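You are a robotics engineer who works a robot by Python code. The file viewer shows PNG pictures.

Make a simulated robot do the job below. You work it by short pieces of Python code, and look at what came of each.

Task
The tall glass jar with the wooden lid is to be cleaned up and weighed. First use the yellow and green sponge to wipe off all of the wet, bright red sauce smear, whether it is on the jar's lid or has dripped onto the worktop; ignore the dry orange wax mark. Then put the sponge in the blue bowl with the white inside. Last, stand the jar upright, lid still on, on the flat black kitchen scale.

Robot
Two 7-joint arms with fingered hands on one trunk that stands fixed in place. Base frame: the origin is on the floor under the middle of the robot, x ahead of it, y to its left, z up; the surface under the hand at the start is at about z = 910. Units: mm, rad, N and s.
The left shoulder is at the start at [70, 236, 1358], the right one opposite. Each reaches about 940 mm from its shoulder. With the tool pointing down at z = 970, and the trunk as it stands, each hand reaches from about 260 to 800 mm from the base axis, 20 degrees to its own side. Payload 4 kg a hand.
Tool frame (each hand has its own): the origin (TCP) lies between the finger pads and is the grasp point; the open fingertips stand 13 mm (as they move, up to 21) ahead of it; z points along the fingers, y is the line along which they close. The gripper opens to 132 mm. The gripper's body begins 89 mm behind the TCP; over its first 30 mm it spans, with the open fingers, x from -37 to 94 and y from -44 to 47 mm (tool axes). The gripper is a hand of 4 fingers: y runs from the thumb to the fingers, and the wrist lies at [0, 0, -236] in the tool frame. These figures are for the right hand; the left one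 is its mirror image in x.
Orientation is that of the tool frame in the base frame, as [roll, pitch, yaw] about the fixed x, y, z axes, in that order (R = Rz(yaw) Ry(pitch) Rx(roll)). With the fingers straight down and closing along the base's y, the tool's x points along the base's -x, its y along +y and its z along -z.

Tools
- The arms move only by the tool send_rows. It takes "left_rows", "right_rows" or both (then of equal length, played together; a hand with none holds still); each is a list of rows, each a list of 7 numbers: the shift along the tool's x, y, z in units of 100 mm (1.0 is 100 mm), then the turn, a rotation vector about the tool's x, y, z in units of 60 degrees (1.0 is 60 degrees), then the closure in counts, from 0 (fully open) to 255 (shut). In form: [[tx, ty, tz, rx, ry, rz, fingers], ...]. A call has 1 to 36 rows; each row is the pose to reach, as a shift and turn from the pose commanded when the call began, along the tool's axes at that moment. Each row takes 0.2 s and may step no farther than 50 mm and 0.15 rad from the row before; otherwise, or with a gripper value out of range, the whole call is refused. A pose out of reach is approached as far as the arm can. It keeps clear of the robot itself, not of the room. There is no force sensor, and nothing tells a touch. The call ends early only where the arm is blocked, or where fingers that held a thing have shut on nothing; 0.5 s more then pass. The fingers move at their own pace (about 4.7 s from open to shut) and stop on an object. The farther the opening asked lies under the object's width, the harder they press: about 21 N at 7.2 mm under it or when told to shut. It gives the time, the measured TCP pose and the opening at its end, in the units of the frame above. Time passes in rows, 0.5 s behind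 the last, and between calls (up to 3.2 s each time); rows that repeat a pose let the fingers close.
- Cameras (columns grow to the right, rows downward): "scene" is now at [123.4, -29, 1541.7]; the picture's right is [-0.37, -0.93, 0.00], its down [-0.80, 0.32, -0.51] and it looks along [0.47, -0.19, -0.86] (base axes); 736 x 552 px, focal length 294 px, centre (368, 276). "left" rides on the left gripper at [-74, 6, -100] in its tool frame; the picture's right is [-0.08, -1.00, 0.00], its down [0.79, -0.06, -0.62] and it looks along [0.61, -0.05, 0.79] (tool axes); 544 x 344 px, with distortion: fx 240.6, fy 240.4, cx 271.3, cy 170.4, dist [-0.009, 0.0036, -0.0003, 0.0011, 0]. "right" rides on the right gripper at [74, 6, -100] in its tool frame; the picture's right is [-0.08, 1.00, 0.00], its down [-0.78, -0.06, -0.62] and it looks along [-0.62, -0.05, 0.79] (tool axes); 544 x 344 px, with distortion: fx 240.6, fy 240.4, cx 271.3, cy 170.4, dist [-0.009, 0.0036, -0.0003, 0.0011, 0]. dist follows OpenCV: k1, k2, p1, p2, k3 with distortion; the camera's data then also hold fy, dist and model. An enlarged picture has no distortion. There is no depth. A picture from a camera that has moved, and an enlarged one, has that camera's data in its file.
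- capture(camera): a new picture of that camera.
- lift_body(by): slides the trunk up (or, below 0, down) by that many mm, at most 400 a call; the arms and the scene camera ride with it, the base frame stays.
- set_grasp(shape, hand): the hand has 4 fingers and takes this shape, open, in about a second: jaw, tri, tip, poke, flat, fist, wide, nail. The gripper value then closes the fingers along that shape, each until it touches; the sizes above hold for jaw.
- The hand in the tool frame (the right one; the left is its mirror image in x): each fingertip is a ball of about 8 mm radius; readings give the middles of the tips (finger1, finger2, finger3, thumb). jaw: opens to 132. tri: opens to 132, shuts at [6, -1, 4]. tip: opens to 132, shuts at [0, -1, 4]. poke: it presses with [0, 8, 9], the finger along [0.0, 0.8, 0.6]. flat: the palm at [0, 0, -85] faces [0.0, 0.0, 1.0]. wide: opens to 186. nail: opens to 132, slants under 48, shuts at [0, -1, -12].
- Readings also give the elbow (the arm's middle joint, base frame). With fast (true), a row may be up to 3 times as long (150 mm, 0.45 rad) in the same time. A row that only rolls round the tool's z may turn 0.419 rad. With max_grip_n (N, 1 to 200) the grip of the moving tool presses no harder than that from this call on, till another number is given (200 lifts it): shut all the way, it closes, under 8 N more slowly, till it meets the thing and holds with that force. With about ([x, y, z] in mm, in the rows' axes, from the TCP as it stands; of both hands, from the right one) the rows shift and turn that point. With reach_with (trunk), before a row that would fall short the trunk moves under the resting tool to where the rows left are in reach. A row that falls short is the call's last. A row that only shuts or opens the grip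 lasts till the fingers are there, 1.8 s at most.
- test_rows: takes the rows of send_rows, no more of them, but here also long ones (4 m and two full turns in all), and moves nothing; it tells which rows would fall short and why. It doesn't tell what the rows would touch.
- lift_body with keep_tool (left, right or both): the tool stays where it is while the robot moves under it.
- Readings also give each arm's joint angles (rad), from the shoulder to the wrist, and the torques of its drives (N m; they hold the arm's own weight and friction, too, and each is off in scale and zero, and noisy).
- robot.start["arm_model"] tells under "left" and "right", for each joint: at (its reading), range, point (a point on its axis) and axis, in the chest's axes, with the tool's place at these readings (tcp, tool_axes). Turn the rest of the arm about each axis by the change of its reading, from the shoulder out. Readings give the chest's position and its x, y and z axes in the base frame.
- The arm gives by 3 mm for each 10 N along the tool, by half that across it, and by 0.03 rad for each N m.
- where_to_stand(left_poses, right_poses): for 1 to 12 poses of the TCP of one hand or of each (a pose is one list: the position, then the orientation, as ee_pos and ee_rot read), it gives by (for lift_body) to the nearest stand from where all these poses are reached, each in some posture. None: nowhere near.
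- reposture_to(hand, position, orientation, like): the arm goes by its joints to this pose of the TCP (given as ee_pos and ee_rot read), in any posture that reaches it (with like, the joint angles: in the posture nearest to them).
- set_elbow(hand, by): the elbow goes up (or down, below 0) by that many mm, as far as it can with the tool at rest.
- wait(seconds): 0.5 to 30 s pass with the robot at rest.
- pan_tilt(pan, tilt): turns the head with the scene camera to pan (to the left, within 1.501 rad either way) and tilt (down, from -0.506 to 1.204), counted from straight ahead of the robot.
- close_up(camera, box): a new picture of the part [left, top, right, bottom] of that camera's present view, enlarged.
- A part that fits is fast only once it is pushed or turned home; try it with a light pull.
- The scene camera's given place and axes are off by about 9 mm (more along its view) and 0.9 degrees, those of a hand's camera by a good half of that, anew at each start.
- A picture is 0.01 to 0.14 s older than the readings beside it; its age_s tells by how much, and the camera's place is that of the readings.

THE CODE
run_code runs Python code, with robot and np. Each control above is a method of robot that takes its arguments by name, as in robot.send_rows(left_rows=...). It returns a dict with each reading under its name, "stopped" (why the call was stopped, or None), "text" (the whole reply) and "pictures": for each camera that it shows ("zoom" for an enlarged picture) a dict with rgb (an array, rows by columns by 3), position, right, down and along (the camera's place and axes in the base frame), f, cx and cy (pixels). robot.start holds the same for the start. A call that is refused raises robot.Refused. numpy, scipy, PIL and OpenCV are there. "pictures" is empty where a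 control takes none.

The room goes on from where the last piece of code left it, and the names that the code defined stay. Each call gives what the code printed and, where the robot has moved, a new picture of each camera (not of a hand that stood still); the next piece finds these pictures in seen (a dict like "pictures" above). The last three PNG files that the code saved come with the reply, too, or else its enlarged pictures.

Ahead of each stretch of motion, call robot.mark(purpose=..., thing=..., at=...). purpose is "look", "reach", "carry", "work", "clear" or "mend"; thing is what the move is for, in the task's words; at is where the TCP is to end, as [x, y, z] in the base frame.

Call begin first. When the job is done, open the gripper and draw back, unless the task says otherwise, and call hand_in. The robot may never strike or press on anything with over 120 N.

Request:
begin()

```text
The code runs in /workdir/runs/start0.
time_s: 0.0
left_ee_pos: [406.0, 62.3, 1353.3]
left_ee_rot: [3.141, -0.001, -3.14]
left_width: 132.2
left_shape: jaw
left_fingertips: [[-23.4, 74.1, 4.8], [-0.3, 74.3, 5.5], [23.0, 73.9, 5.3], [0.6, -77.0, 3.8]]
left_joint angles: [2.545, 0.356, -1.785, 1.862, -1.461, 0.906, -1.686]
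left_joint torques: [13.73, 2.08, 5.01, -4.24, -0.01, -0.1, -0.01]
left_elbow: [266.9, 327.2, 1631.8]
right_ee_pos: [496.5, -358.4, 1243.0]
right_ee_rot: [-3.141, -0.001, -3.141]
right_width: 132.1
right_shape: jaw
right_fingertips: [[23.7, 73.2, 4.7], [-0.7, 73.9, 4.6], [-22.9, 73.7, 5.1], [1.0, -74.9, 4.0]]
right_joint angles: [-0.443, 2.429, 0.51, 1.822, -1.232, 0.695, 0.791]
right_joint torques: [17.74, 6.2, 4.98, -6.92, 0.12, 0.33, -0.03]
right_elbow: [211.2, -452.3, 1592.3]
trunk travel left (down, up): [-837.0, 103.0]
chest position: [3.4, -2.5, 1357.7]
chest axes: [[1.0, 0.0, -0.003], [0.0, 1.0, 0.0009], [0.003, -0.0009, 1.0]]
head pan, tilt: [-0.38, 1.031]
at 0 s; pictures: scene, right, left
```

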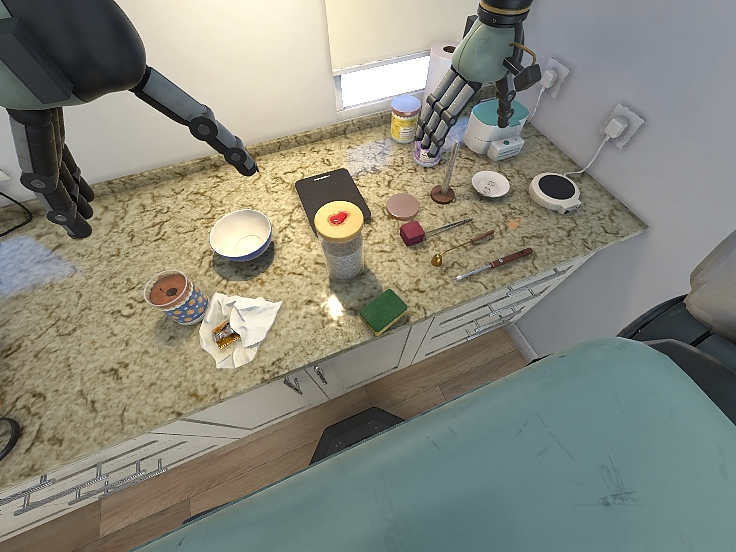

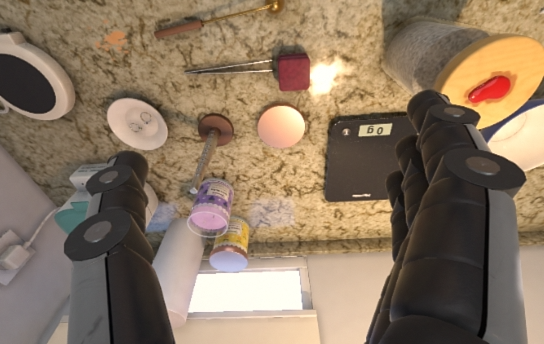

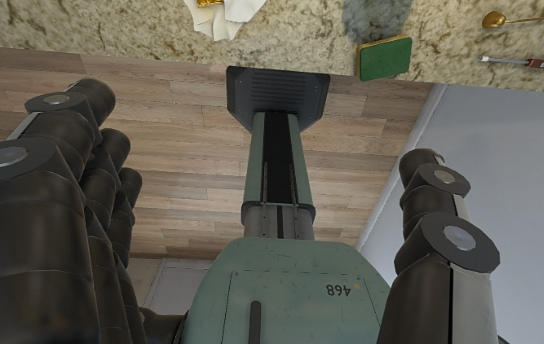

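```python
import numpy as np, json
from PIL import Image
s=robot.start
print(s.keys())
for k,p in s['pictures'].items():
    print(k,{a:(b if a!='rgb' else b.shape) for a,b in p.items()})
print(s['arm_model'])
z1=robot.close_up(camera='scene',box=[280,160,440,280])
z2=robot.close_up(camera='scene',box=[290,240,430,345])
z3=robot.close_up(camera='scene',box=[130,190,310,325])
print(z1['text'])
```

```text
dict_keys(['stopped', 'text', 'time_s', 'left_ee_pos', 'left_ee_rot', 'left_width', 'left_shape', 'left_fingertips', 'left_joint angles', 'left_joint torques', 'left_elbow', 'right_ee_pos', 'right_ee_rot', 'right_width', 'right_shape', 'right_fingertips', 'right_joint angles', 'right_joint torques', 'right_elbow', 'trunk travel left (down, up)', 'chest position', 'chest axes', 'head pan, tilt', 'pictures', 'arm_model'])
scene {'position': array([ 123.4,  -29. , 1541.7]), 'right': array([-3.717e-01, -9.284e-01,  2.000e-04]), 'down': array([-0.7984,  0.3195, -0.5104]), 'along': array([ 0.4738, -0.1899, -0.8599]), 'f': 294.2, 'cx': 368.0, 'cy': 276.0, 'age_s': 0.03, 'rgb': (552, 736, 3)}
right {'position': array([ 422.6, -352.6, 1344.1]), 'right': array([7.77e-02, 9.97e-01, 3.00e-04]), 'down': array([ 0.7862, -0.0615,  0.6149]), 'along': array([ 0.613 , -0.0475, -0.7887]), 'f': 240.6, 'cx': 271.3, 'cy': 170.4, 'fy': 240.4, 'dist': array([-0.009 ,  0.0036, -0.0003,  0.0011,  0.    ]), 'model': 'radial', 'age_s': 0.02, 'rgb': (344, 544, 3)}
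left {'position': array([ 479.1,   67.8, 1451.9]), 'right': array([ 0.0787, -0.9969, -0.0025]), 'down': array([-0.7834, -0.0634,  0.6182]), 'along': array([-0.6165, -0.0467, -0.786 ]), 'f': 240.6, 'cx': 271.3, 'cy': 170.4, 'fy': 240.4, 'dist': array([-0.009 ,  0.0036, -0.0003,  0.0011,  0.    ]), 'model': 'radial', 'age_s': 0.034, 'rgb': (344, 544, 3)}
{'left': {'at': [2.54382, 0.35605, -1.78582, 1.86192, -1.46014, 0.90635, -1.68599], 'range': [[-1.15192, 2.96706], [-0.40143, 2.56563], [-2.56563, 2.56563], [0.03491, 2.51327], [-1.46608, 1.46608], [-2.00713, 2.00713], [-3.00197, 3.00197]], 'point': [[66.0, 163.5, 0.3], [66.0, 236.8, 0.3], [120.7, 273.2, 81.1], [259.9, 329.4, 274.9], [335.4, 57.8, 281.2], [397.1, 64.9, 233.1], [397.3, 64.9, 178.1]], 'axis': [[0.0, -1.0, 0.0009], [-0.8283, 0.0005, 0.5603], [-0.5251, -0.3493, -0.776], [0.7675, 0.1994, -0.6092], [-0.6085, -0.0719, -0.7903], [-0.1154, 0.9933, -0.0015], [-0.0051, 0.0009, 1.0]], 'slides': [False, False, False, False, False, False, False], 'tcp': [398.3, 64.7, -3.2], 'tool_axes': [[-1.0, -0.0004, -0.0051], [-0.0004, 1.0, -0.0009], [0.0051, -0.0009, -1.0]]}, 'right': {'at': [-0.44331, 2.4295, 0.50964, 1.8223, -1.23203, 0.69394, 0.79063], 'range': [[-1.15192, 2.96706], [-0.40143, 2.56563], [-2.56563, 2.56563], [0.03491, 2.51327], [-1.46608, 1.46608], [-2.00713, 2.00713], [-3.00197, 3.00197]], 'point': [[66.0, -161.0, 0.6], [66.0, -234.2, 0.7], [99.6, -302.3, 72.1], [207.1, -449.4, 236.1], [452.8, -320.7, 185.7], [488.7, -356.1, 125.6], [489.0, -356.1, 70.6]], 'axis': [[0.0, -1.0, 0.0009], [-0.9046, 0.0004, 0.4263], [0.3227, -0.6528, 0.6854], [-0.1982, 0.6614, 0.7233], [0.5429, -0.5404, 0.6429], [0.7039, 0.7103, 0.0027], [0.005, -0.0011, -1.0]], 'slides': [False, False, False, False, False, False, False], 'tcp': [489.9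, -356.3, -110.8], 'tool_axes': [[-1.0, 0.0006, -0.005], [0.0006, 1.0, -0.0011], [0.005, -0.0011, -1.0]]}}
4.60 times; it has an f, cx and cy of its own
at 0 s; pictures: 002_zoom.png, 003_zoom.png, 004_zoom.png
```

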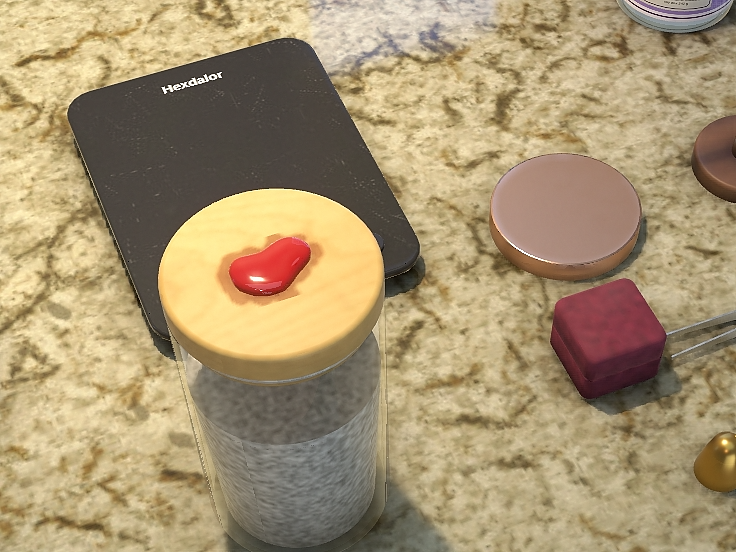

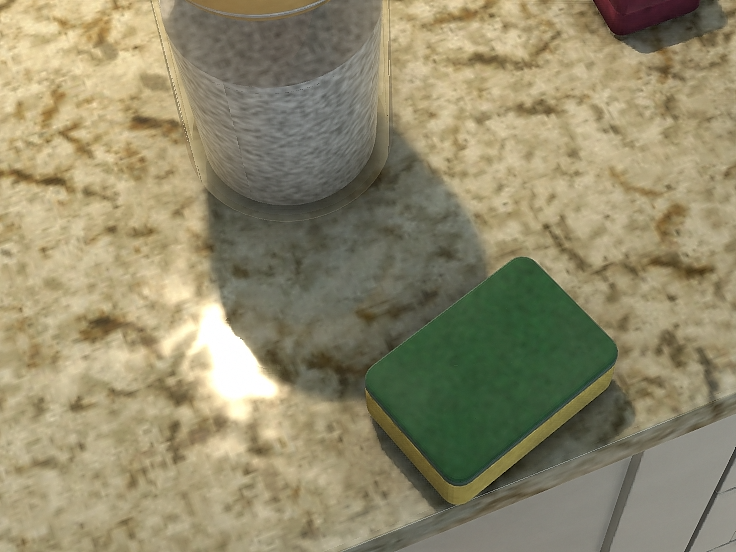

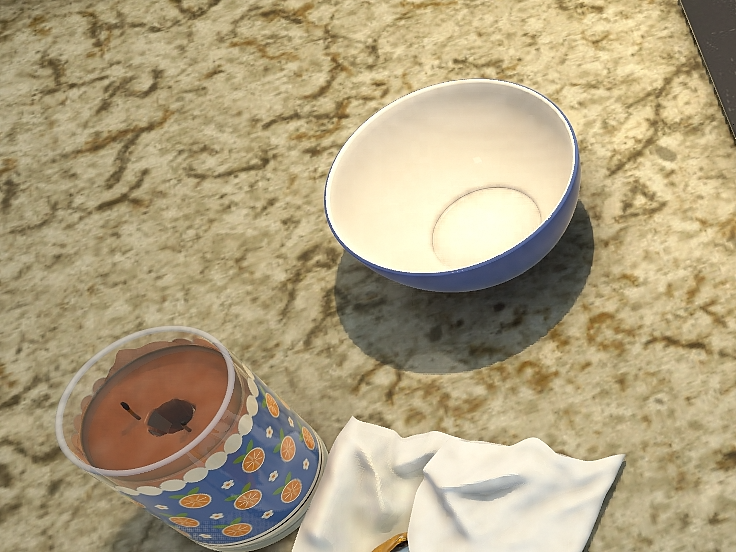

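```python
z4=robot.close_up(camera='right',box=[364,0,544,140])
z5=robot.close_up(camera='right',box=[300,70,500,220])
z6=robot.close_up(camera='left',box=[320,0,460,100])
for z in (z1,z2,z3,z4,z5,z6):
    print({a:(b if a!='rgb' else b.shape) for a,b in z['pictures']['zoom'].items()})
```

```text
{'position': array([ 123.4,  -29. , 1541.7]), 'right': array([-3.717e-01, -9.284e-01,  2.000e-04]), 'down': array([-0.7984,  0.3195, -0.5104]), 'along': array([ 0.4738, -0.1899, -0.8599]), 'f': 1353.3, 'cx': 404.8, 'cy': 533.6, 'age_s': 0.03, 'rgb': (552, 736, 3)}
{'position': array([ 123.4,  -29. , 1541.7]), 'right': array([-3.717e-01, -9.284e-01,  2.000e-04]), 'down': array([-0.7984,  0.3195, -0.5104]), 'along': array([ 0.4738, -0.1899, -0.8599]), 'f': 1546.7, 'cx': 410.1, 'cy': 189.3, 'age_s': 0.03, 'rgb': (552, 736, 3)}
{'position': array([ 123.4,  -29. , 1541.7]), 'right': array([-3.717e-01, -9.284e-01,  2.000e-04]), 'down': array([-0.7984,  0.3195, -0.5104]), 'along': array([ 0.4738, -0.1899, -0.8599]), 'f': 1203.0, 'cx': 973.2, 'cy': 351.6, 'age_s': 0.03, 'rgb': (552, 736, 3)}
{'position': array([ 422.6, -352.6, 1344.1]), 'right': array([7.77e-02, 9.97e-01, 3.00e-04]), 'down': array([ 0.7862, -0.0615,  0.6149]), 'along': array([ 0.613 , -0.0475, -0.7887]), 'f': 591.1, 'cx': -138.9, 'cy': 420.2, 'age_s': 0.02, 'rgb': (346, 544, 3)}
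{'position': array([ 422.6, -352.6, 1344.1]), 'right': array([7.77e-02, 9.97e-01, 3.00e-04]), 'down': array([ 0.7862, -0.0615,  0.6149]), 'along': array([ 0.613 , -0.0475, -0.7887]), 'f': 552.2, 'cx': -24.2, 'cy': 231.0, 'age_s': 0.02, 'rgb': (346, 544, 3)}
{'position': array([ 479.1,   67.8, 1451.9]), 'right': array([ 0.0787, -0.9969, -0.0025]), 'down': array([-0.7834, -0.0634,  0.6182]), 'along': array([-0.6165, -0.0467, -0.786 ]), 'f': 826.4, 'cx': -136.4, 'cy': 587.5, 'age_s': 0.034, 'rgb': (346, 544, 3)}
at 0 s; pictures: 005_zoom.png, 006_zoom.png, 007_zoom.png
```

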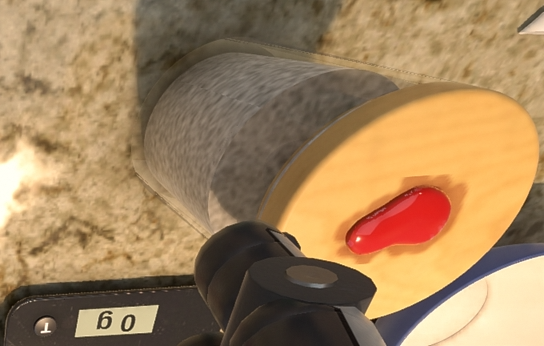

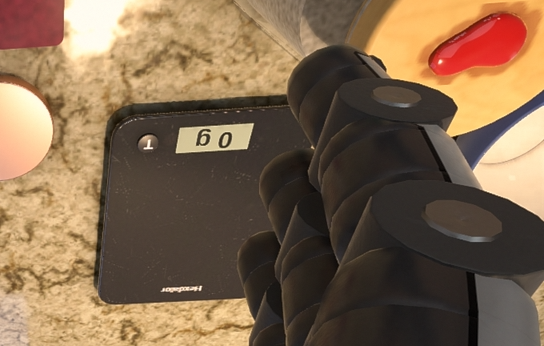

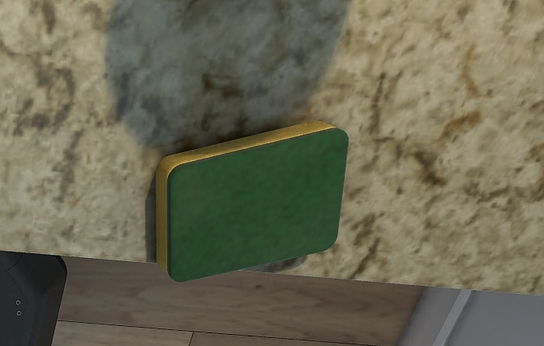

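```python
import cv2
from scipy.spatial.transform import Rotation as Rot
from scipy.optimize import least_squares
def P(z): return z['pictures']['zoom']
def ray(p,u,v):
    if 'dist' in p and p.get('dist') is not None:
        K=np.array([[p['f'],0,p['cx']],[0,p.get('fy',p['f']),p['cy']],[0,0,1.]])
        x,y=cv2.undistortPoints(np.array([[[u,v]]],float),K,np.array(p['dist']))[0,0]
    else: x,y=(u-p['cx'])/p['f'],(v-p['cy'])/p['f']
    d=x*np.array(p['right'])+y*np.array(p['down'])+np.array(p['along'])
    return np.array(p['position'],float),d/np.linalg.norm(d)
def onz(p,u,v,z):
    o,d=ray(p,u,v); return o+d*(z-o[2])/d[2]
def proj(p,X):
    q=np.atleast_2d(np.array(X,float))-p['position']; w=q@p['along']
    x,y=q@p['right']/w,q@p['down']/w
    if 'dist' in p:
        k1,k2,p1,p2,k3=p['dist']; r2=x*x+y*y; g=1+k1*r2+k2*r2*r2
        x,y=x*g+2*p1*x*y+p2*(r2+2*x*x), y*g+p1*(r2+2*y*y)+2*p2*x*y
    return np.stack([p['cx']+p['f']*x,p['cy']+p.get('fy',p['f'])*y],-1)
def tri(*obs):
    A=np.zeros((3,3));b=np.zeros(3);rs=[]
    for p,u,v in obs:
        o,d=ray(p,u,v);M=np.eye(3)-np.outer(d,d);A+=M;b+=M@o;rs.append((o,M))
    X=np.linalg.solve(A,b)
    return X,[round(np.linalg.norm(M@(X-o)),1) for o,M in rs]
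np.set_printoptions(precision=2,suppress=True,linewidth=150)
S0=s['pictures']['scene'];R0=s['pictures']['right'];L0=s['pictures']['left']
print('smear',tri((P(z1),270,267),(P(z4),401,220)))
print('smear tip',tri((P(z1),308,245),(P(z4),347,245)))
# sponge top corners
for a,b in [((524,255),(347,126)),((622,352),(336,246)),((456,492),(168,285)),((361,384),(166,167))]:
    print('sponge',tri((P(z2),*a),(P(z6),*b)))
print('wax',tri((S0,514,225),(R0,113,39)))
print('pink disc',tri((P(z1),565,208),(R0,282,127)))
print('spoon',tri((S0,436,260),(R0,276,5),(L0,493,20)))
print('scale far right corner',tri((P(z1),300,36),(P(z5),97,304)))
print('scale near right corner',tri((P(z1),427,258),(P(z5),109,113)))
print('Hex',tri((P(z1),192,82),(P(z5),181,290)))
print('box',tri((P(z1),609,325),(R0,294,73)))
print('dish',tri((S0,490,184),(R0,137,124)))
```

```text
smear (array([ 528.59, -124.96, 1084.95]), [np.float64(2.6), np.float64(2.6)])
smear tip (array([ 536.78, -144.9 , 1084.86]), [np.float64(4.3), np.float64(4.3)])
sponge (array([ 415.56, -205.17,  922.62]), [np.float64(4.5), np.float64(4.5)])
sponge (array([ 353.4 , -223.92,  927.9 ]), [np.float64(4.6), np.float64(4.6)])
sponge (array([ 321.8 , -131.87,  924.97]), [np.float64(3.5), np.float64(3.5)])
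sponge (array([ 385.98, -113.67,  915.08]), [np.float64(3.4), np.float64(3.4)])
wax (array([ 473.75, -610.99,  908.6 ]), [np.float64(2.3), np.float64(2.3)])
pink disc (array([ 648.75, -348.3 ,  917.49]), [np.float64(1.2), np.float64(1.2)])
spoon (array([ 450.56, -348.86,  916.97]), [np.float64(3.7), np.float64(2.8), np.float64(6.2)])
scale far right corner (array([ 876.6 , -251.66,  906.14]), [np.float64(0.3), np.float64(0.3)])
scale near right corner (array([ 642.96, -254.33,  913.77]), [np.float64(3.4), np.float64(3.4)])
Hex (array([ 850.9 , -165.7 ,  915.49]), [np.float64(1.5), np.float64(1.5)])
box (array([ 542.25, -323.87,  935.21]), [np.float64(1.0), np.float64(1.0)])
dish (array([ 611.31, -614.09,  938.89]), [np.float64(4.5), np.float64(4.5)])
at 0 s; pictures: none, as the robot has not moved
```

```python
def circ(p,pts,z):
    X=np.array([onz(p,u,v,z)[:2] for u,v in pts])
    r=least_squares(lambda q:np.linalg.norm(X-q[:2],axis=1)-q[2],[*X.mean(0),40])
    return r.x,np.abs(r.fun).max()
lidS=[(159,275),(165,246),(190,215),(230,195),(276,188),(320,196),(358,217),(380,250),(384,275),(375,305),(345,340),(300,360),(260,364),(215,354),(178,325),(163,298)]
for z in (1075,1085,1095): print('lid',z,circ(P(z1),lidS,z))
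lidR=[(538,140),(525,108),(495,91),(460,89),(420,99),(380,121),(340,152),(305,192),(283,228),(530,180),(500,228),(460,272),(420,302),(385,317)]
for z in (1075,1085,1095): print('lidR',z,circ(P(z4),lidR,z))
baseS=[(200,180),(215,200),(245,216),(285,222),(325,215),(360,197),(383,170),(389,150)]
print('base',circ(P(z2),baseS,910))
bowl=[(324,200),(335,158),(370,118),(420,89),(480,78),(530,88),(568,120),(580,160),(568,200),(535,237),(480,266),(425,275),(375,265),(338,238)]
for z in (955,965,975,985): print('bowl',z,circ(P(z3),bowl,z))
bb=[(432,240),(445,210),(470,192),(500,187),(528,198),(541,218)]
print('bowl bottom',circ(P(z3),bb,916))
for z in (925,930,935,940):
    print(z,[onz(P(z2),*a,z)[:2] for a in [(524,250),(624,354),(456,494),(359,384)]])
    print(z,[onz(P(z6),*a,z)[:2] for a in [(349,124),(336,248),(168,286),(165,166)]])
print('bottom corner',onz(P(z2),457,509,910),onz(P(z2),365,407,910),onz(P(z2),615,381,910))
print('edge',onz(P(z2),340,551,910),onz(P(z2),735,396,910),onz(P(z6),0,250,910),onz(P(z6),543,294,910))
print('scale',[onz(P(z1),*a,922) for a in [(61,95),(301,33),(428,260),(160,350)]])
print('scaleR',[onz(P(z5),*a,922) for a in [(97,304),(109,113),(148,143),(178,127),(252,121),(247,149),(175,153)]])
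candle=[(57,420),(75,378),(120,342),(170,326),(215,340),(235,380),(222,425),(180,460),(130,476),(80,463)]
for z in (990,1010,1030): print('candle',z,circ(P(z3),candle,z))
za=robot.close_up(camera='scene',box=[340,275,430,345])
zb=robot.close_up(camera='scene',box=[295,195,385,290])
zc=robot.close_up(camera='scene',box=[380,170,660,320])
```

```text
lid 1075 (array([ 531.1 , -127.19,   51.54]), np.float64(1.4335263526460338))
lid 1085 (array([ 522.36, -125.09,   50.43]), np.float64(1.4028101263526622))
lid 1095 (array([ 513.62, -122.98,   49.33]), np.float64(1.372093898480074))
lidR 1075 (array([ 535.05, -114.8 ,   51.63]), np.float64(2.882580123202942))
lidR 1085 (array([ 530.87, -123.64,   49.71]), np.float64(2.775460832833737))
lidR 1095 (array([ 526.69, -132.47,   47.79]), np.float64(2.6683415433231232))
base (array([ 522.52, -125.81,   49.7 ]), np.float64(0.653912754753776))
bowl 955 (array([687.69,  93.13,  77.65]), np.float64(1.1519390879209652))
bowl 965 (array([678.07,  91.05,  76.32]), np.float64(1.1323048764432286))
bowl 975 (array([668.45,  88.97,  75.  ]), np.float64(1.1126706686121821))
bowl 985 (array([658.84,  86.88,  73.68]), np.float64(1.0930364589291486))
bowl bottom (array([669.66,  89.63,  34.2 ]), np.float64(0.7492269353276484))
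925 [array([ 414.32, -201.22]), array([ 350.98, -220.76]), array([ 319.55, -128.21]), array([ 380.7 , -108.42])]
925 [array([ 418.29, -209.4 ]), array([ 352.77, -230.98]), array([ 322.09, -135.56]), array([ 389.12, -112.87])]
930 [array([ 411.97, -199.83]), array([ 349.14, -219.2 ]), array([ 317.96, -127.41]), array([ 378.61, -107.77])]
930 [array([ 418.87, -206.77]), array([ 353.97, -228.14]), array([ 323.58, -133.63]), array([ 389.97, -111.16])]
935 [array([ 409.61, -198.43]), array([ 347.29, -217.65]), array([ 316.37, -126.6 ]), array([ 376.53, -107.13])]
935 [array([ 419.45, -204.13]), array([ 355.17, -225.31]), array([ 325.07, -131.7 ]), array([ 390.83, -109.44])]
940 [array([ 407.25, -197.03]), array([ 345.45, -216.09]), array([ 314.78, -125.8 ]), array([ 374.44, -106.48])]
940 [array([ 420.02, -201.5 ]), array([ 356.37, -222.47]), array([ 326.56, -129.77]), array([ 391.68, -107.73])]
bottom corner [ 318.07 -128.47  910.  ] [ 375.78 -108.91  910.  ] [ 346.21 -216.01  910.  ]
edge [319.46 -76.16 910.  ] [ 320.13 -261.94  910.  ] [331.18 -28.88 910.  ] [ 331.97 -385.98  910.  ]
scale [array([861.28, -80.39, 922.  ]), array([ 859.94, -247.73,  922.  ]), array([ 638.39, -250.45,  922.  ]), array([632.33, -80.18, 922.  ])]
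scaleR [array([ 860.6 , -255.21,  922.  ]), array([ 635.36, -258.03,  922.  ]), array([ 666.33, -222.53,  922.  ]), array([ 652.87, -198.98,  922.  ]), array([ 652.06, -137.88,  922.  ]), array([ 678.98, -136.1 ,  922.  ]), array([ 678.13, -197.9 ,  922.  ])]
candle 990 (array([560.28, 258.92,  44.23]), np.float64(1.6779746481270124))
candle 1010 (array([544.44, 248.48,  42.63]), np.float64(1.6171454062832495))
candle 1030 (array([528.61, 238.05,  41.02]), np.float64(1.5563161633028955))
at 0 s; pictures: 008_zoom.png, 009_zoom.png, 010_zoom.png
```

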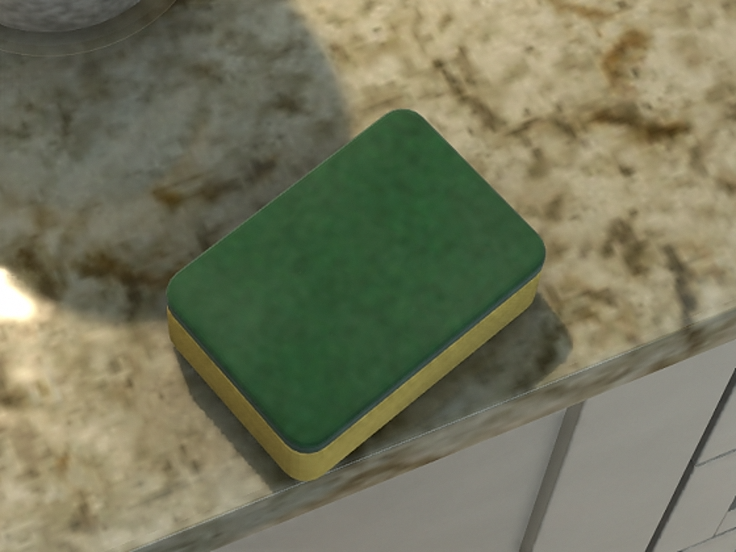

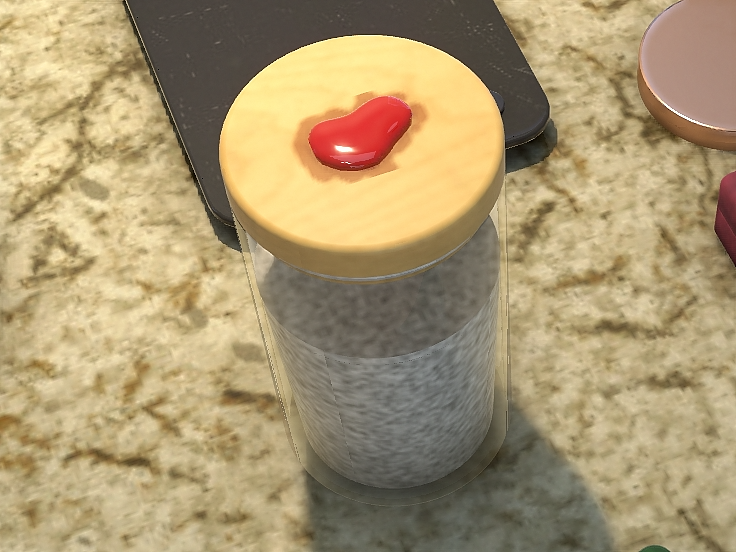

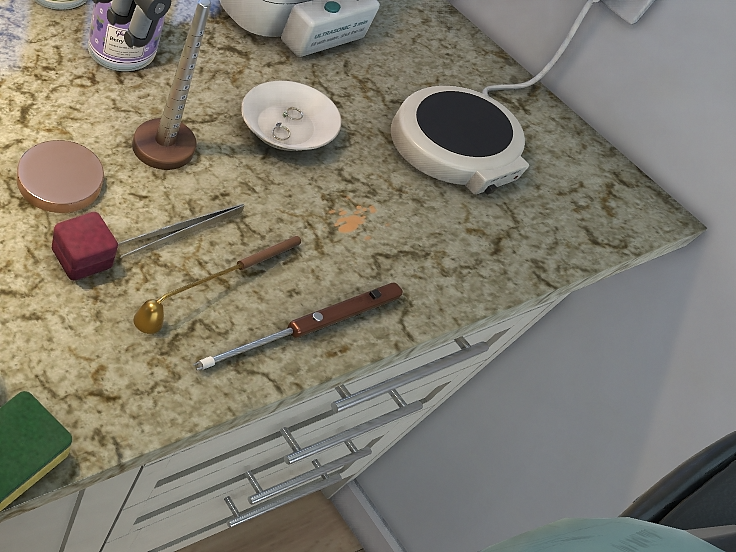

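```python
AM=s['arm_model']
state=dict(s)
def fk(hand,q,st=None):
    st=st or state
    m=AM[hand];R=np.eye(3);t=np.zeros(3);pts=[]
    for i in range(7):
        p=np.array(m['point'][i]);a=np.array(m['axis'][i]);a=a/np.linalg.norm(a)
        pts.append(R@p+t)
        Ri=Rot.from_rotvec(a*(q[i]-m['at'][i])).as_matrix()
        t=R@(p-Ri@p)+t;R=R@Ri
    tcp=R@np.array(m['tcp'])+t;Rt=R@np.array(m['tool_axes']).T
    C=np.array(st['chest axes']).T;c=np.array(st['chest position'])
    return C@tcp+c,C@Rt,np.array([C@p+c for p in pts])
for h in ('left','right'):
    print(fk(h,s[h+'_joint angles']))
def ik(hand,pos,R,q0,w=0.0):
    m=AM[hand];lo,hi=np.array(m['range']).T
    def f(q):
        p,Rr,_=fk(hand,q)
        return np.r_[p-pos,200*Rot.from_matrix(Rr.T@R).as_rotvec(),w*(q-q0)]
    r=least_squares(f,np.clip(q0,lo+1e-3,hi-1e-3),bounds=(lo,hi),max_nfev=80)
    return r.x,np.linalg.norm(r.fun[:6])
def Rdown(ang):  # tool y at angle ang (deg) in base
    a=np.radians(ang);y=np.array([np.cos(a),np.sin(a),0]);z=np.array([0,0,-1.]);return np.c_[np.cross(y,z),y,z]
def Rside(ang,tilt,up=1):
    a=np.radians(ang);t=np.radians(tilt)
    z=np.array([np.cos(a)*np.cos(t),np.sin(a)*np.cos(t),-np.sin(t)]);x=up*np.array([np.cos(a)*np.sin(t),np.sin(a)*np.sin(t),np.cos(t)])
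    return np.c_[x,np.cross(z,x),z]
rng=np.random.default_rng(0)
def sols(hand,pos,R,n=14):
    lo,hi=np.array(AM[hand]['range']).T;out=[]
    for i in range(n):
        q,e=ik(hand,np.array(pos,float),R,rng.uniform(lo,hi))
        if e<1: out.append((fk(hand,q)[2][3],q,np.minimum(q-lo,hi-q).min()))
    out.sort(key=lambda o:o[0][2])
    for o in out: print('  ',o[0].round(),o[1],round(o[2],2))
print('R side');sols('right',[525,-125,990],Rside(35,5))
print('R scale');sols('right',[760,-165,1005],Rside(20,5))
print('L sponge');sols('left',[368,-165,940],Rdown(18))
print('L wipe');sols('left',[525,-125,1115],Rdown(18))
print('L bowl');sols('left',[670,90,970],Rdown(45))
```

```text
(array([ 401.63,   62.19, 1353.9 ]), array([[-1., -0.,  0.],
       [-0.,  1.,  0.],
       [-0.,  0., -1.]]), array([[  69.4 ,  161.  , 1357.95],
       [  69.4 ,  234.3 , 1358.02],
       [ 124.25,  270.62, 1438.75],
       [ 263.78,  326.63, 1632.37],
       [ 339.1 ,   54.97, 1638.39],
       [ 400.72,   62.12, 1590.2 ],
       [ 400.85,   62.19, 1535.2 ]]))
(array([ 492.95, -358.48, 1245.33]), array([[-1.,  0.,  0.],
       [ 0.,  1.,  0.],
       [-0.,  0., -1.]]), array([[  69.4 , -163.5 , 1357.96],
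       [  69.4 , -236.7 , 1357.99],
       [ 103.18, -304.9 , 1429.21],
       [ 211.09, -452.24, 1592.73],
       [ 456.7 , -323.51, 1541.97],
       [ 492.46, -358.82, 1481.74],
       [ 492.59, -358.7 , 1426.74]]))
R side
   [  -9. -353. 1039.] [-0.34  0.35 -0.08  1.98 -0.42  0.    1.86] 0.53
   [  18. -425. 1069.] [-0.28  0.6  -0.33  1.99 -0.1   0.03  2.  ] 0.52
R scale
   [ 203. -166. 1044.] [ 0.32 -0.25  0.48  1.37 -0.7  -0.31  1.28] 0.15
   [ 210. -383. 1074.] [ 0.38  0.49 -0.63  1.42  0.08 -0.07  2.18] 0.82
   [ 284. -438. 1170.] [ 0.85  0.71 -1.51  1.39  0.55 -0.21  2.71] 0.29
   [ 301. -438. 1191.] [ 0.96  0.7  -1.71  1.38  0.63 -0.26  2.81] 0.19
   [ 373. -389. 1279.] [ 1.4   0.5  -2.55  1.32  0.91 -0.58 -3.  ] 0.0
   [ 374. -388. 1280.] [ 1.4   0.5  -2.55  1.32  0.92 -0.58 -3.  ] 0.0
L sponge
L wipe
   [ 376.  123. 1482.] [ 1.99 -0.24 -1.99  1.2  -1.22  0.57 -2.94] 0.06
   [ 363.  117. 1505.] [ 2.09 -0.27 -2.13  1.26 -1.03  0.68 -2.82] 0.13
   [ 361.  115. 1508.] [ 2.1  -0.27 -2.15  1.27 -1.    0.69 -2.8 ] 0.13
   [ 349.  108. 1524.] [ 2.17 -0.3  -2.25  1.31 -0.84  0.75 -2.7 ] 0.1
L bowl
   [ 327.  173. 1132.] [ 0.76 -0.16 -0.18  1.09  0.02 -1.87  1.  ] 0.14
   [ 327.  171. 1132.] [ 0.76 -0.17 -0.14  1.09 -0.08 -1.87  1.08] 0.14
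   [ 330.  175. 1134.] [ 0.77 -0.15 -0.27  1.08  0.29 -1.87  0.8 ] 0.14
   [ 336.  176. 1141.] [ 0.8  -0.14 -0.36  1.03  0.57 -1.88  0.59] 0.13
   [ 414.  204. 1317.] [ 1.45  0.   -1.59  0.52 -1.46 -0.04  2.87] 0.01
   [ 414.  204. 1317.] [ 1.45  0.   -1.59  0.52 -1.46 -0.04  2.87] 0.01
   [ 416.  207. 1389.] [ 1.73 -0.02 -2.41  0.91 -0.93  0.61 -2.86] 0.14
at 0 s; pictures: none, as the robot has not moved
```

```python
def best(hand,pos,R,dz=0,n=16):
    lo,hi=np.array(AM[hand]['range']).T;out=[]
    pos=np.array(pos,float)-[0,0,dz]
    for i in range(n):
        q,e=ik(hand,pos,R,rng.uniform(lo,hi) if i else np.array(state[hand+'_joint angles']))
        if e<1: out.append((round(float(np.minimum(q-lo,hi-q).min()),2),(fk(hand,q)[2][3]+[0,0,dz]).round(),q))
    out.sort(key=lambda o:-o[0]);return out[:2]
for dz in (0,-100,-200):
    print('dz',dz)
    for nm,h,p,R in [('L sp18','left',[368,-165,940],Rdown(18)),('L sp108','left',[368,-165,940],Rdown(108)),('L sp198','left',[368,-165,940],Rdown(198)),('R sp18','right',[368,-165,940],Rdown(18)),('R sp198','right',[368,-165,940],Rdown(198)),
                     ('R wipe18','right',[525,-125,1115],Rdown(18)),('R wipe90','right',[525,-125,1115],Rdown(90)),('R bowl','right',[670,90,970],Rdown(90)),('L side','left',[525,-125,990],Rside(-45,5)),('L scale','left',[760,-165,1005],Rside(-35,5))]:
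        print(nm,best(h,p,R,dz,10))
```

```text
dz 0
L sp18 [(0.09, array([ 391.,  101., 1346.]), array([ 1.56, -0.31, -1.91,  1.48, -1.24,  0.02, -2.61])), (0.07, array([ 391.,  111., 1306.]), array([ 1.43, -0.27, -1.77,  1.44, -1.4 , -0.12, -2.68]))]
L sp108 [(0.07, array([ 389.,   94., 1366.]), array([ 1.64, -0.33, -1.98,  1.5 , -1.15,  0.09, -0.99])), (0.0, array([ 389.,  113., 1288.]), array([ 1.37, -0.27, -1.7 ,  1.42, -1.46, -0.18, -1.14]))]
L sp198 [(0.1, array([ 392.,  101., 1344.]), array([ 1.56, -0.31, -1.9 ,  1.48, -1.24,  0.02,  0.53])), (0.0, array([ 389.,  113., 1289.]), array([ 1.37, -0.27, -1.7 ,  1.42, -1.46, -0.18,  0.43]))]
R sp18 [(0.0, array([ 342., -442., 1289.]), array([ 1.33,  0.72, -1.67,  2.2 , -1.47, -0.3 ,  2.73]))]
R sp198 []
R wipe18 [(0.0, array([ 379., -369., 1448.]), array([ 1.88,  0.48, -1.78,  1.73, -1.46,  0.26,  2.49])), (0.0, array([ 379., -369., 1448.]), array([ 1.87,  0.48, -1.78,  1.73, -1.47,  0.25,  2.49]))]
R wipe90 [(0.15, array([ 371., -361., 1482.]), array([ 2.  ,  0.45, -1.95,  1.76, -1.31,  0.34,  1.28])), (0.02, array([ 378., -369., 1451.]), array([ 1.89,  0.48, -1.79,  1.73, -1.45,  0.26,  1.24]))]
R bowl []
L side [(0.76, array([ 265.,  365., 1100.]), array([ 0.66,  0.47, -1.65,  1.76,  0.64, -0.28, -0.89])), (0.76, array([ 279.,  363., 1111.]), array([ 0.72,  0.47, -1.73,  1.75,  0.69, -0.3 , -0.85]))]
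L scale [(0.45, array([ 355.,  220., 1158.]), array([ 0.97,  0.05, -1.67,  0.92,  0.47, -0.21, -0.39])), (0.45, array([ 355.,  220., 1158.]), array([ 0.97,  0.05, -1.66,  0.92,  0.47, -0.21, -0.39]))]
dz -100
L sp18 [(0.13, array([ 389.,  111., 1321.]), array([ 1.78, -0.27, -1.78,  1.59, -1.3 ,  0.2 , -2.53])), (0.03, array([ 396.,  115., 1288.]), array([ 1.67, -0.26, -1.68,  1.56, -1.44,  0.1 , -2.58]))]
L sp108 [(0.11, array([ 382.,  106., 1346.]), array([ 1.87, -0.29, -1.86,  1.62, -1.18,  0.27, -0.91])), (0.03, array([ 396.,  115., 1288.]), array([ 1.67, -0.26, -1.68,  1.56, -1.44,  0.1 , -1.01]))]
L sp198 [(0.12, array([ 387.,  109., 1330.]), array([ 1.82, -0.28, -1.81,  1.6 , -1.26,  0.23,  0.63])), (0.03, array([ 396.,  115., 1288.]), array([ 1.67, -0.26, -1.68,  1.56, -1.44,  0.1 ,  0.56]))]
R sp18 [(0.02, array([ 340., -411., 1392.]), array([-1.05,  2.55,  0.93,  2.37, -1.05,  0.08,  2.91])), (0.01, array([ 348., -445., 1286.]), array([ 1.69,  0.73, -1.72,  2.35, -1.46,  0.01,  2.87]))]
R sp198 [(0.02, array([ 340., -410., 1393.]), array([-1.05,  2.55,  0.93,  2.37, -1.04,  0.08, -0.23])), (0.01, array([ 340., -407., 1398.]), array([-1.03,  2.56,  0.91,  2.37, -1.02,  0.08, -0.23]))]
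R wipe18 [(0.02, array([ 347., -354., 1433.]), array([ 2.16,  0.43, -1.9 ,  1.69, -1.45,  0.52,  2.46])), (0.01, array([ 348., -355., 1431.]), array([ 2.16,  0.43, -1.89,  1.69, -1.46,  0.52,  2.46]))]
R wipe90 [(0.01, array([ 348., -355., 1431.]), array([ 2.16,  0.43, -1.89,  1.69, -1.46,  0.52,  1.2 ]))]
R bowl []
L side [(0.5, array([ 282.,  384., 1026.]), array([ 0.74,  0.54, -1.55,  2.01,  0.53, -0.5 , -0.9 ])), (0.49, array([124., 299., 920.]), array([ 0.09,  0.25, -0.75,  2.03, -0.06, -0.43, -1.31]))]
L scale [(0.58, array([ 381.,  264., 1104.]), array([ 1.12,  0.17, -1.62,  1.23,  0.35, -0.41, -0.37])), (0.57, array([ 389.,  263., 1122.]), array([ 1.18,  0.17, -1.73,  1.23,  0.38, -0.43, -0.27]))]
dz -200
L sp18 [(0.16, array([ 366.,  121., 1302.]), array([ 2.03, -0.24, -1.7 ,  1.62, -1.3 ,  0.44, -2.5 ])), (0.14, array([ 368.,  121., 1298.]), array([ 2.02, -0.24, -1.68,  1.62, -1.32,  0.42, -2.51]))]
L sp108 [(0.16, array([ 360.,  120., 1314.]), array([ 2.08, -0.25, -1.74,  1.64, -1.24,  0.47, -0.91])), (0.1, array([ 306.,  104., 1379.]), array([ 2.36, -0.3 , -1.99,  1.71, -0.78,  0.65, -0.71]))]
L sp198 [(0.16, array([ 365.,  120., 1304.]), array([ 2.04, -0.24, -1.7 ,  1.62, -1.29,  0.44,  0.64])), (0.16, array([ 363.,  120., 1308.]), array([ 2.06, -0.24, -1.72,  1.63, -1.27,  0.45,  0.65]))]
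R sp18 [(0.08, array([ 299., -435., 1330.]), array([-0.88,  2.45,  1.15,  2.4 , -1.21,  0.38,  2.92]))]
R sp198 [(0.11, array([ 287., -424., 1356.]), array([ 2.37,  0.64, -2.13,  2.4 , -1.09,  0.39, -0.21])), (0.08, array([ 290., -427., 1349.]), array([-0.8 ,  2.49,  1.05,  2.4 , -1.12,  0.39, -0.21]))]
R wipe18 []
R wipe90 [(0.0, array([ 302., -320., 1404.]), array([ 2.43,  0.32, -2.05,  1.54, -1.47,  0.8 ,  1.06]))]
R bowl []
L side [(0.33, array([ 366.,  387., 1058.]), array([ 1.28,  0.54, -1.88,  2.18,  0.61, -0.78, -0.58])), (0.32, array([321., 393., 976.]), array([ 0.94,  0.56, -1.5 ,  2.19,  0.39, -0.73, -0.75]))]
L scale [(0.64, array([ 401.,  286., 1062.]), array([ 1.29,  0.24, -1.58,  1.4 ,  0.17, -0.54, -0.25])), (0.61, array([ 414.,  278., 1126.]), array([ 1.5 ,  0.21, -1.88,  1.4 ,  0.24, -0.59,  0.05]))]
at 0 s; pictures: none, as the robot has not moved
```

```python
def Rof(rpy): return Rot.from_euler('xyz',rpy).as_matrix()
def rpyof(R): return Rot.from_matrix(R).as_euler('xyz')
cmd={h:[np.array(s[h+'_ee_pos'],float),Rof(s[h+'_ee_rot']),0] for h in ('left','right')}
def torows(h,poses):
    p0,R0,_=cmd[h];rows=[]
    for p,R,g in poses:
        rows.append([*map(float,R0.T@(np.array(p)-p0)/100),*map(float,Rot.from_matrix(R0.T@R).as_rotvec()/(np.pi/3)),int(round(g))])
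    return rows
def slerp(Ra,Rb,t): return Ra@Rot.from_rotvec(t*Rot.from_matrix(Ra.T@Rb).as_rotvec()).as_matrix()
def ease(n,r=0.25):
    t=(np.arange(n)+.5)/n;v=np.minimum(1,np.minimum(t,1-t)/r);u=np.cumsum(v);return u/u[-1]
def bez(pts,t):
    pts=[np.array(p,float) for p in pts]
    while len(pts)>1: pts=[a+(b-a)*t for a,b in zip(pts,pts[1:])]
    return pts[0]
def seg(a,p,R,g,n,via=(),r=0.25):
    return [(bez([a[0],*via,p],t),slerp(a[1],R,t),g) for t in ease(n,r)]
def steps(h,poses):
    ps=[cmd[h]]+list(poses)
    return max(np.linalg.norm(np.array(b[0])-a[0]) for a,b in zip(ps,ps[1:])),max(Rot.from_matrix(a[1].T@b[1]).magnitude() for a,b in zip(ps,ps[1:]))
def kw(left,right):
    k={}
    if left: k['left_rows']=torows('left',left)
    if right: k['right_rows']=torows('right',right)
    return k
def test(left=None,right=None):
    for h,p in (('left',left),('right',right)):
        if p: print(h,len(p),steps(h,p))
    r=robot.test_rows(**kw(left,right));print(r['text']);return r
def show(r,hands=('left','right')):
    print('t',r['time_s'],'stopped',r['stopped'],'chest',r.get('chest position'))
    for h in hands:
        if h+'_ee_pos' in r:
            e=Rot.from_matrix(Rof(r[h+'_ee_rot'])@cmd[h][1].T).as_rotvec()
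            print(h,r[h+'_ee_pos'],'err',np.array(r[h+'_ee_pos'])-cmd[h][0],'rot err deg',np.degrees(e),'w',r[h+'_width']);print('   tips',r[h+'_fingertips']);print('   q',r[h+'_joint angles'],'tau',r[h+'_joint torques'],'elbow',r[h+'_elbow'])
log=[]
def go(left=None,right=None,**k):
    r=robot.send_rows(**kw(left,right),**k)
    for h,p in (('left',left),('right',right)):
        if p: cmd[h]=[np.array(p[-1][0],float),p[-1][1],p[-1][2]]
    state.update(r);log.append(r);show(r)
    if r['stopped'] or 'short' in r['text']: print(r['text'])
    return r
Lp=seg(cmd['left'],[366,-164,1020],Rdown(18),60,16,via=[[370,-130,1250]])
test(left=Lp+seg(Lp[-1],[366,-164,938],Rdown(18),60,4)+seg(([366,-164,938],Rdown(18)),[525,-125,1150],Rdown(60),60,12,via=[[366,-164,1170]]))
Rp=seg(cmd['right'],[420,-330,1080],Rside(45,10),0,22)
test(right=Rp+seg(Rp[-1],[525,-125,1000],Rside(45,5),0,10))
zd=robot.close_up(camera='scene',box=[400,20,560,170])
ze=robot.close_up(camera='scene',box=[0,40,280,250])
```

```text
left 32 (np.float64(39.93794912763123), 0.10485249023967656)
every row is in reach
left fingertips at the last pose, as now bent (base frame): [[581.0, -72.0, 1144.0], [561.0, -60.0, 1144.0], [541.0, -49.0, 1144.0], [486.0, -190.0, 1145.0]]
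right 32 (np.float64(32.08206668483322), 0.15394546144385954)
every row is in reach
right fingertips at the last pose, as now bent (base frame): [[582.0, -171.0, 1024.0], [581.0, -173.0, 1001.0], [579.0, -174.0, 978.0], [475.0, -68.0, 1001.0]]
at 0 s; pictures: scene, 013_zoom.png, 014_zoom.png
```

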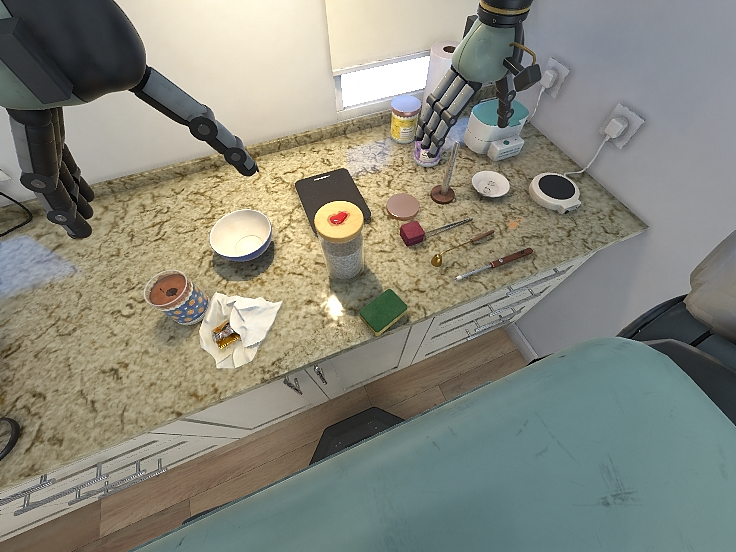

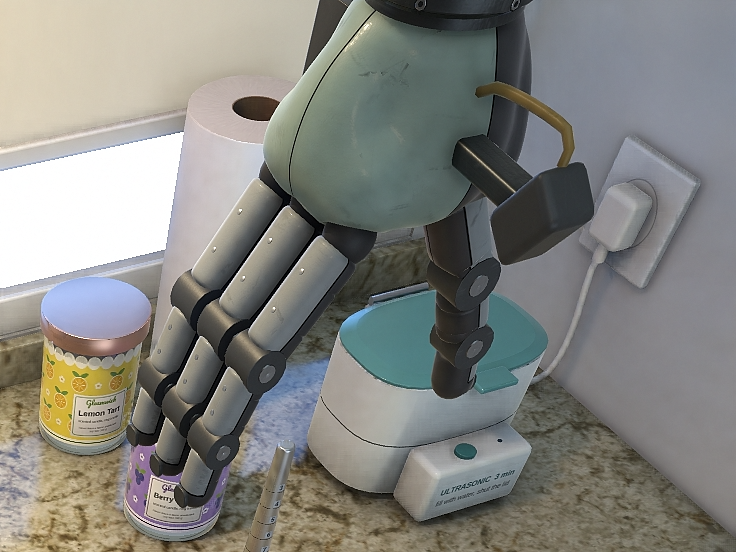

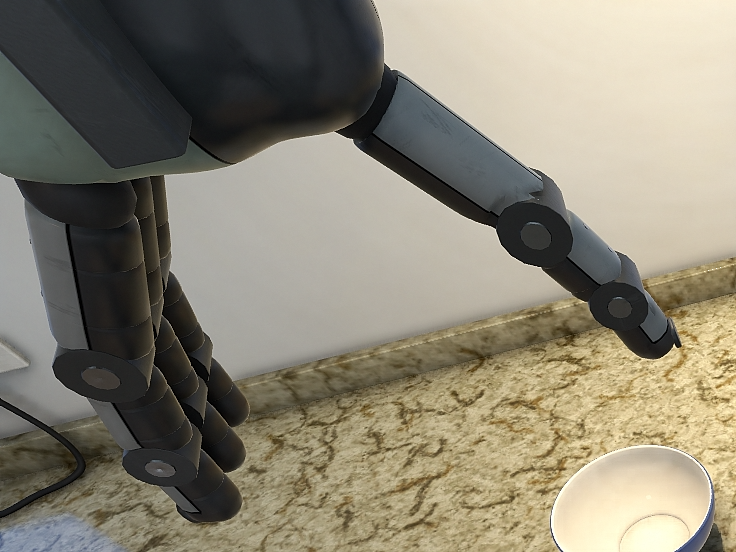

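```python
def onx(p,u,v,x):
    o,d=ray(p,u,v); return o+d*(x-o[0])/d[0]
T=np.array(s['left_ee_pos'])
for u,v,x in [(365,105,406),(535,235,396),(619,307,397),(650,335,406),(80,195,383),(100,377,373),(158,468,374),(210,497,383)]:
    X=onx(P(ze),u,v,x)-T;print(X[1].round(1),-X[2].round(1))
for h,z in (('left',ze),('right',zd)):
    tips=np.array(s[h+'_fingertips'])@Rof(s[h+'_ee_rot']).T+s[h+'_ee_pos']
    print(h,proj(P(z),tips))
# simulate min-motion IK for right path
def sim(h,poses,q=None):
    q=np.array(state[h+'_joint angles']) if q is None else q
    for i,(p,R,g) in enumerate(poses):
        q,e=ik(h,np.array(p),R,q,w=2.0)
        if i%3==0 or i==len(poses)-1:
            pts=fk(h,q)[2];print(i,np.round(p),q,round(e,1),pts[3].round(),pts[4].round())
    return q
sim('right',Rp+seg(Rp[-1],[525,-125,1000],Rside(45,5),0,10))
sim('left',Lp)
```

```text
-21.4 -75.0
-48.4 -35.4
-63.3 -3.1
-68.8 17.7
44.3 -76.1
72.8 -35.5
85.3 -1.8
88.5 21.1
left [[228.   363.78]
 [223.69 408.  ]
 [218.73 453.81]
 [658.83 300.42]]
right [[201.83 472.82]
 [174.42 440.85]
 [152.   413.81]
 [455.59 368.81]]
0 [ 496. -358. 1242.] [-0.46  2.43  0.51  1.81 -1.23  0.7   0.79] 0.0 [ 215. -451. 1591.] [ 462. -325. 1539.]
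3 [ 490. -356. 1229.] [-0.49  2.35  0.52  1.77 -1.22  0.77  0.9 ] 0.0 [ 214. -473. 1570.] [ 467. -358. 1526.]
6 [ 477. -351. 1201.] [-0.55  2.13  0.54  1.75 -1.18  0.85  1.15] 0.0 [ 195. -523. 1512.] [ 460. -430. 1484.]
9 [ 463. -346. 1171.] [-0.58  1.83  0.57  1.79 -1.09  0.85  1.45] 0.0 [ 149. -568. 1431.] [ 422. -501. 1418.]
12 [ 449. -341. 1142.] [-0.58  1.46  0.59  1.87 -1.03  0.77  1.74] 0.0 [  80. -584. 1327.] [ 360. -549. 1336.]
15 [ 435. -336. 1112.] [-0.62  1.07  0.67  1.97 -0.99  0.63  1.99] 0.0 [   1. -550. 1221.] [ 282. -560. 1247.]
18 [ 424. -331. 1088.] [-0.68  0.76  0.69  2.07 -0.9   0.51  2.17] 0.0 [ -61. -491. 1158.] [ 216. -538. 1181.]
21 [ 420. -330. 1080.] [-0.7   0.66  0.69  2.1  -0.87  0.46  2.23] 0.0 [ -80. -466. 1142.] [ 195. -525. 1161.]
24 [ 445. -281. 1061.] [-0.59  0.63  0.51  2.11 -0.81  0.35  2.19] 0.0 [ -60. -452. 1117.] [ 220. -485. 1130.]
27 [ 486. -201. 1029.] [-0.4   0.52  0.22  2.05 -0.74  0.18  2.07] 0.0 [ -19. -416. 1072.] [ 262. -415. 1079.]
30 [ 522. -130. 1002.] [-0.26  0.4   0.02  1.94 -0.68  0.09  1.93] 0.0 [  18. -372. 1041.] [ 299. -350. 1037.]
31 [ 525. -125. 1000.] [-0.25  0.39  0.01  1.93 -0.68  0.08  1.92] 0.0 [  21. -368. 1039.] [ 302. -345. 1033.]
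0 [ 405.   58. 1351.] [ 2.54  0.34 -1.79  1.85 -1.46  0.9  -1.7 ] 0.0 [ 267.  322. 1632.] [ 344.   51. 1636.]
3 [ 395.    3. 1315.] [ 2.46  0.23 -1.74  1.86 -1.35  0.84 -1.7 ] 0.0 [ 291.  285. 1623.] [ 337.    7. 1604.]
6 [ 382.  -70. 1245.] [ 2.35  0.05 -1.75  1.84 -1.2   0.71 -1.8 ] 0.0 [ 322.  220. 1598.] [ 333.  -56. 1541.]
9 [ 372. -124. 1159.] [ 2.23 -0.14 -1.83  1.79 -1.07  0.56 -1.99] 0.0 [ 343.  157. 1560.] [ 334. -107. 1462.]
12 [ 367. -156. 1062.] [ 2.1  -0.3  -1.98  1.71 -0.93  0.42 -2.23] 0.0 [ 354.  103. 1510.] [ 338. -142. 1370.]
15 [ 366. -164. 1020.] [ 2.04 -0.37 -2.06  1.66 -0.87  0.37 -2.34] 0.0 [ 357.   83. 1486.] [ 341. -151. 1329.]
at 0 s; pictures: none, as the robot has not moved
```

```python
robot.mark(purpose='reach',thing='yellow and green sponge',at=[371,-167,938])
Lp=seg(cmd['left'],[371,-167,1000],Rdown(18),55,16,via=[[372,-150,1230]])
print(steps('left',Lp))
r1=go(left=Lp)
```

```text
(np.float64(37.773209984776514), 0.10485249023967656)
t 4.3 stopped None chest [3.7, -2.5, 1357.1]
left [368.9, -168.3, 999.9] err [-2.1 -1.3 -0.1] rot err deg [ 0.12  0.01 -0.11] w 100.4
   tips [[-23.1, 58.6, 4.6], [0.4, 58.5, 4.1], [22.3, 58.4, 6.0], [-0.4, -61.1, 4.0]]
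   q [1.923, -0.356, -2.019, 1.625, -0.981, 0.297, -2.405] tau [16.41, 5.78, 6.59, -0.96, -0.1, -0.04, 0.06] elbow [372.2, 87.4, 1450.9]
right [496.9, -358.6, 1243.1] err [ 0.4 -0.2  0.1] rot err deg [ 0.07  0.   -0.  ] w 132.1
   tips [[23.7, 73.2, 4.7], [-0.7, 73.9, 4.6], [-22.9, 73.7, 5.1], [1.0, -74.9, 4.0]]
   q [-0.443, 2.433, 0.511, 1.822, -1.234, 0.698, 0.792] tau [17.26, 6.52, 4.77, -7.25, 0.12, 0.33, -0.02] elbow [213.7, -448.2, 1593.4]
at 4 s; pictures: scene, left
```

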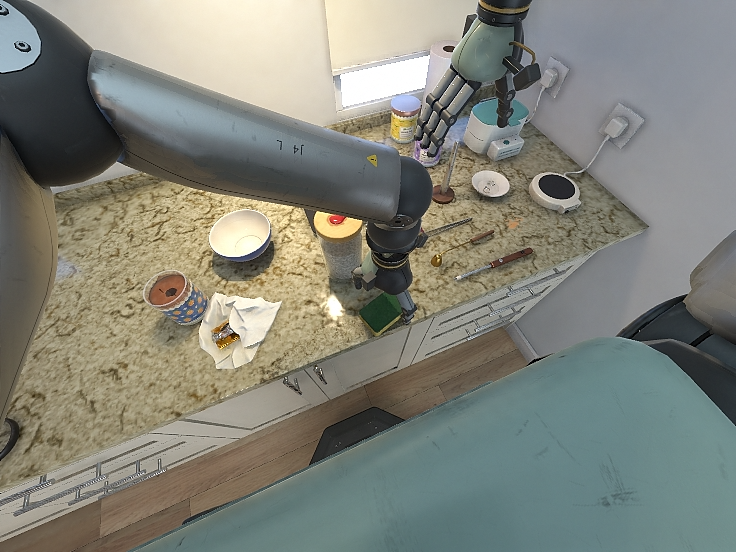

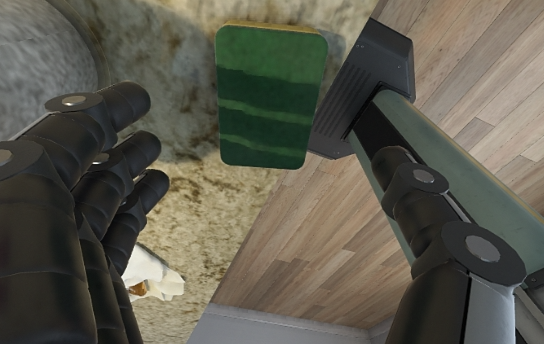

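```python
L1=seen['left'];S1=seen['scene']
zf=robot.close_up(camera='left',box=[130,5,410,182])
zg=robot.close_up(camera='scene',box=[330,255,450,345])
print({a:b for a,b in P(zf).items() if a!='rgb'})
def green(p):
    im=p['rgb'].astype(int);m=((im[...,1]>im[...,0]+8)&(im[...,1]>im[...,2]+10)).astype(np.uint8)
    m=cv2.morphologyEx(m,cv2.MORPH_OPEN,np.ones((3,3)))
    c=max(cv2.findContours(m,cv2.RETR_EXTERNAL,cv2.CHAIN_APPROX_NONE)[0],key=cv2.contourArea)[:,0]
    return c
for nm,p in (('L1',P(zf)),('L0',P(z6)),('S',P(za))):
    c=green(p)
    for z in (925,930,935,940):
        X=np.array([onz(p,u,v,z)[:2] for u,v in c],np.float32)
        print(nm,z,np.round(np.hstack(cv2.minAreaRect(X)),1))
tips=np.array(r1['left_fingertips'])@Rof(r1['left_ee_rot']).T+r1['left_ee_pos']
print(proj(L1,tips),proj(P(zg),tips))
```

```text
{'position': array([ 399.1, -235. , 1100.7]), 'right': array([-0.93, -0.38, -0.  ]), 'down': array([-0.3 ,  0.73,  0.62]), 'along': array([-0.23,  0.57, -0.79]), 'f': 465.2, 'cx': 275.2, 'cy': 322.4, 'age_s': 0.03}
L1 925 [ 372.7 -160.9   75.8  110.8   17.3]
L1 930 [ 373.4 -163.    73.6  107.7   17.3]
L1 935 [ 374.2 -165.1   71.5  104.5   17.3]
L1 940 [ 374.9 -167.2   69.3  101.4   17.3]
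L0 925 [ 370.3 -172.8   68.9   99.9   17.3]
L0 930 [ 371.3 -170.6   68.3   98.9   17.3]
L0 935 [ 372.3 -168.3   67.6   98.    17.3]
L0 940 [ 373.4 -166.    67.    97.    17.3]
S 925 [ 367.7 -164.9   66.6   97.8   18.1]
S 930 [ 365.7 -163.8   66.1   97.    18.1]
S 935 [ 363.8 -162.7   65.5   96.3   18.1]
S 940 [ 361.8 -161.6   65.    95.5   18.1]
[[154.87 108.  ]
 [164.52 150.97]
 [173.13 180.55]
 [388.66 163.97]] [[281.96  92.74]
 [231.31 128.44]
 [183.1  165.93]
 [467.84 370.09]]
at 4 s; pictures: 018_zoom.png, 019_zoom.png
```

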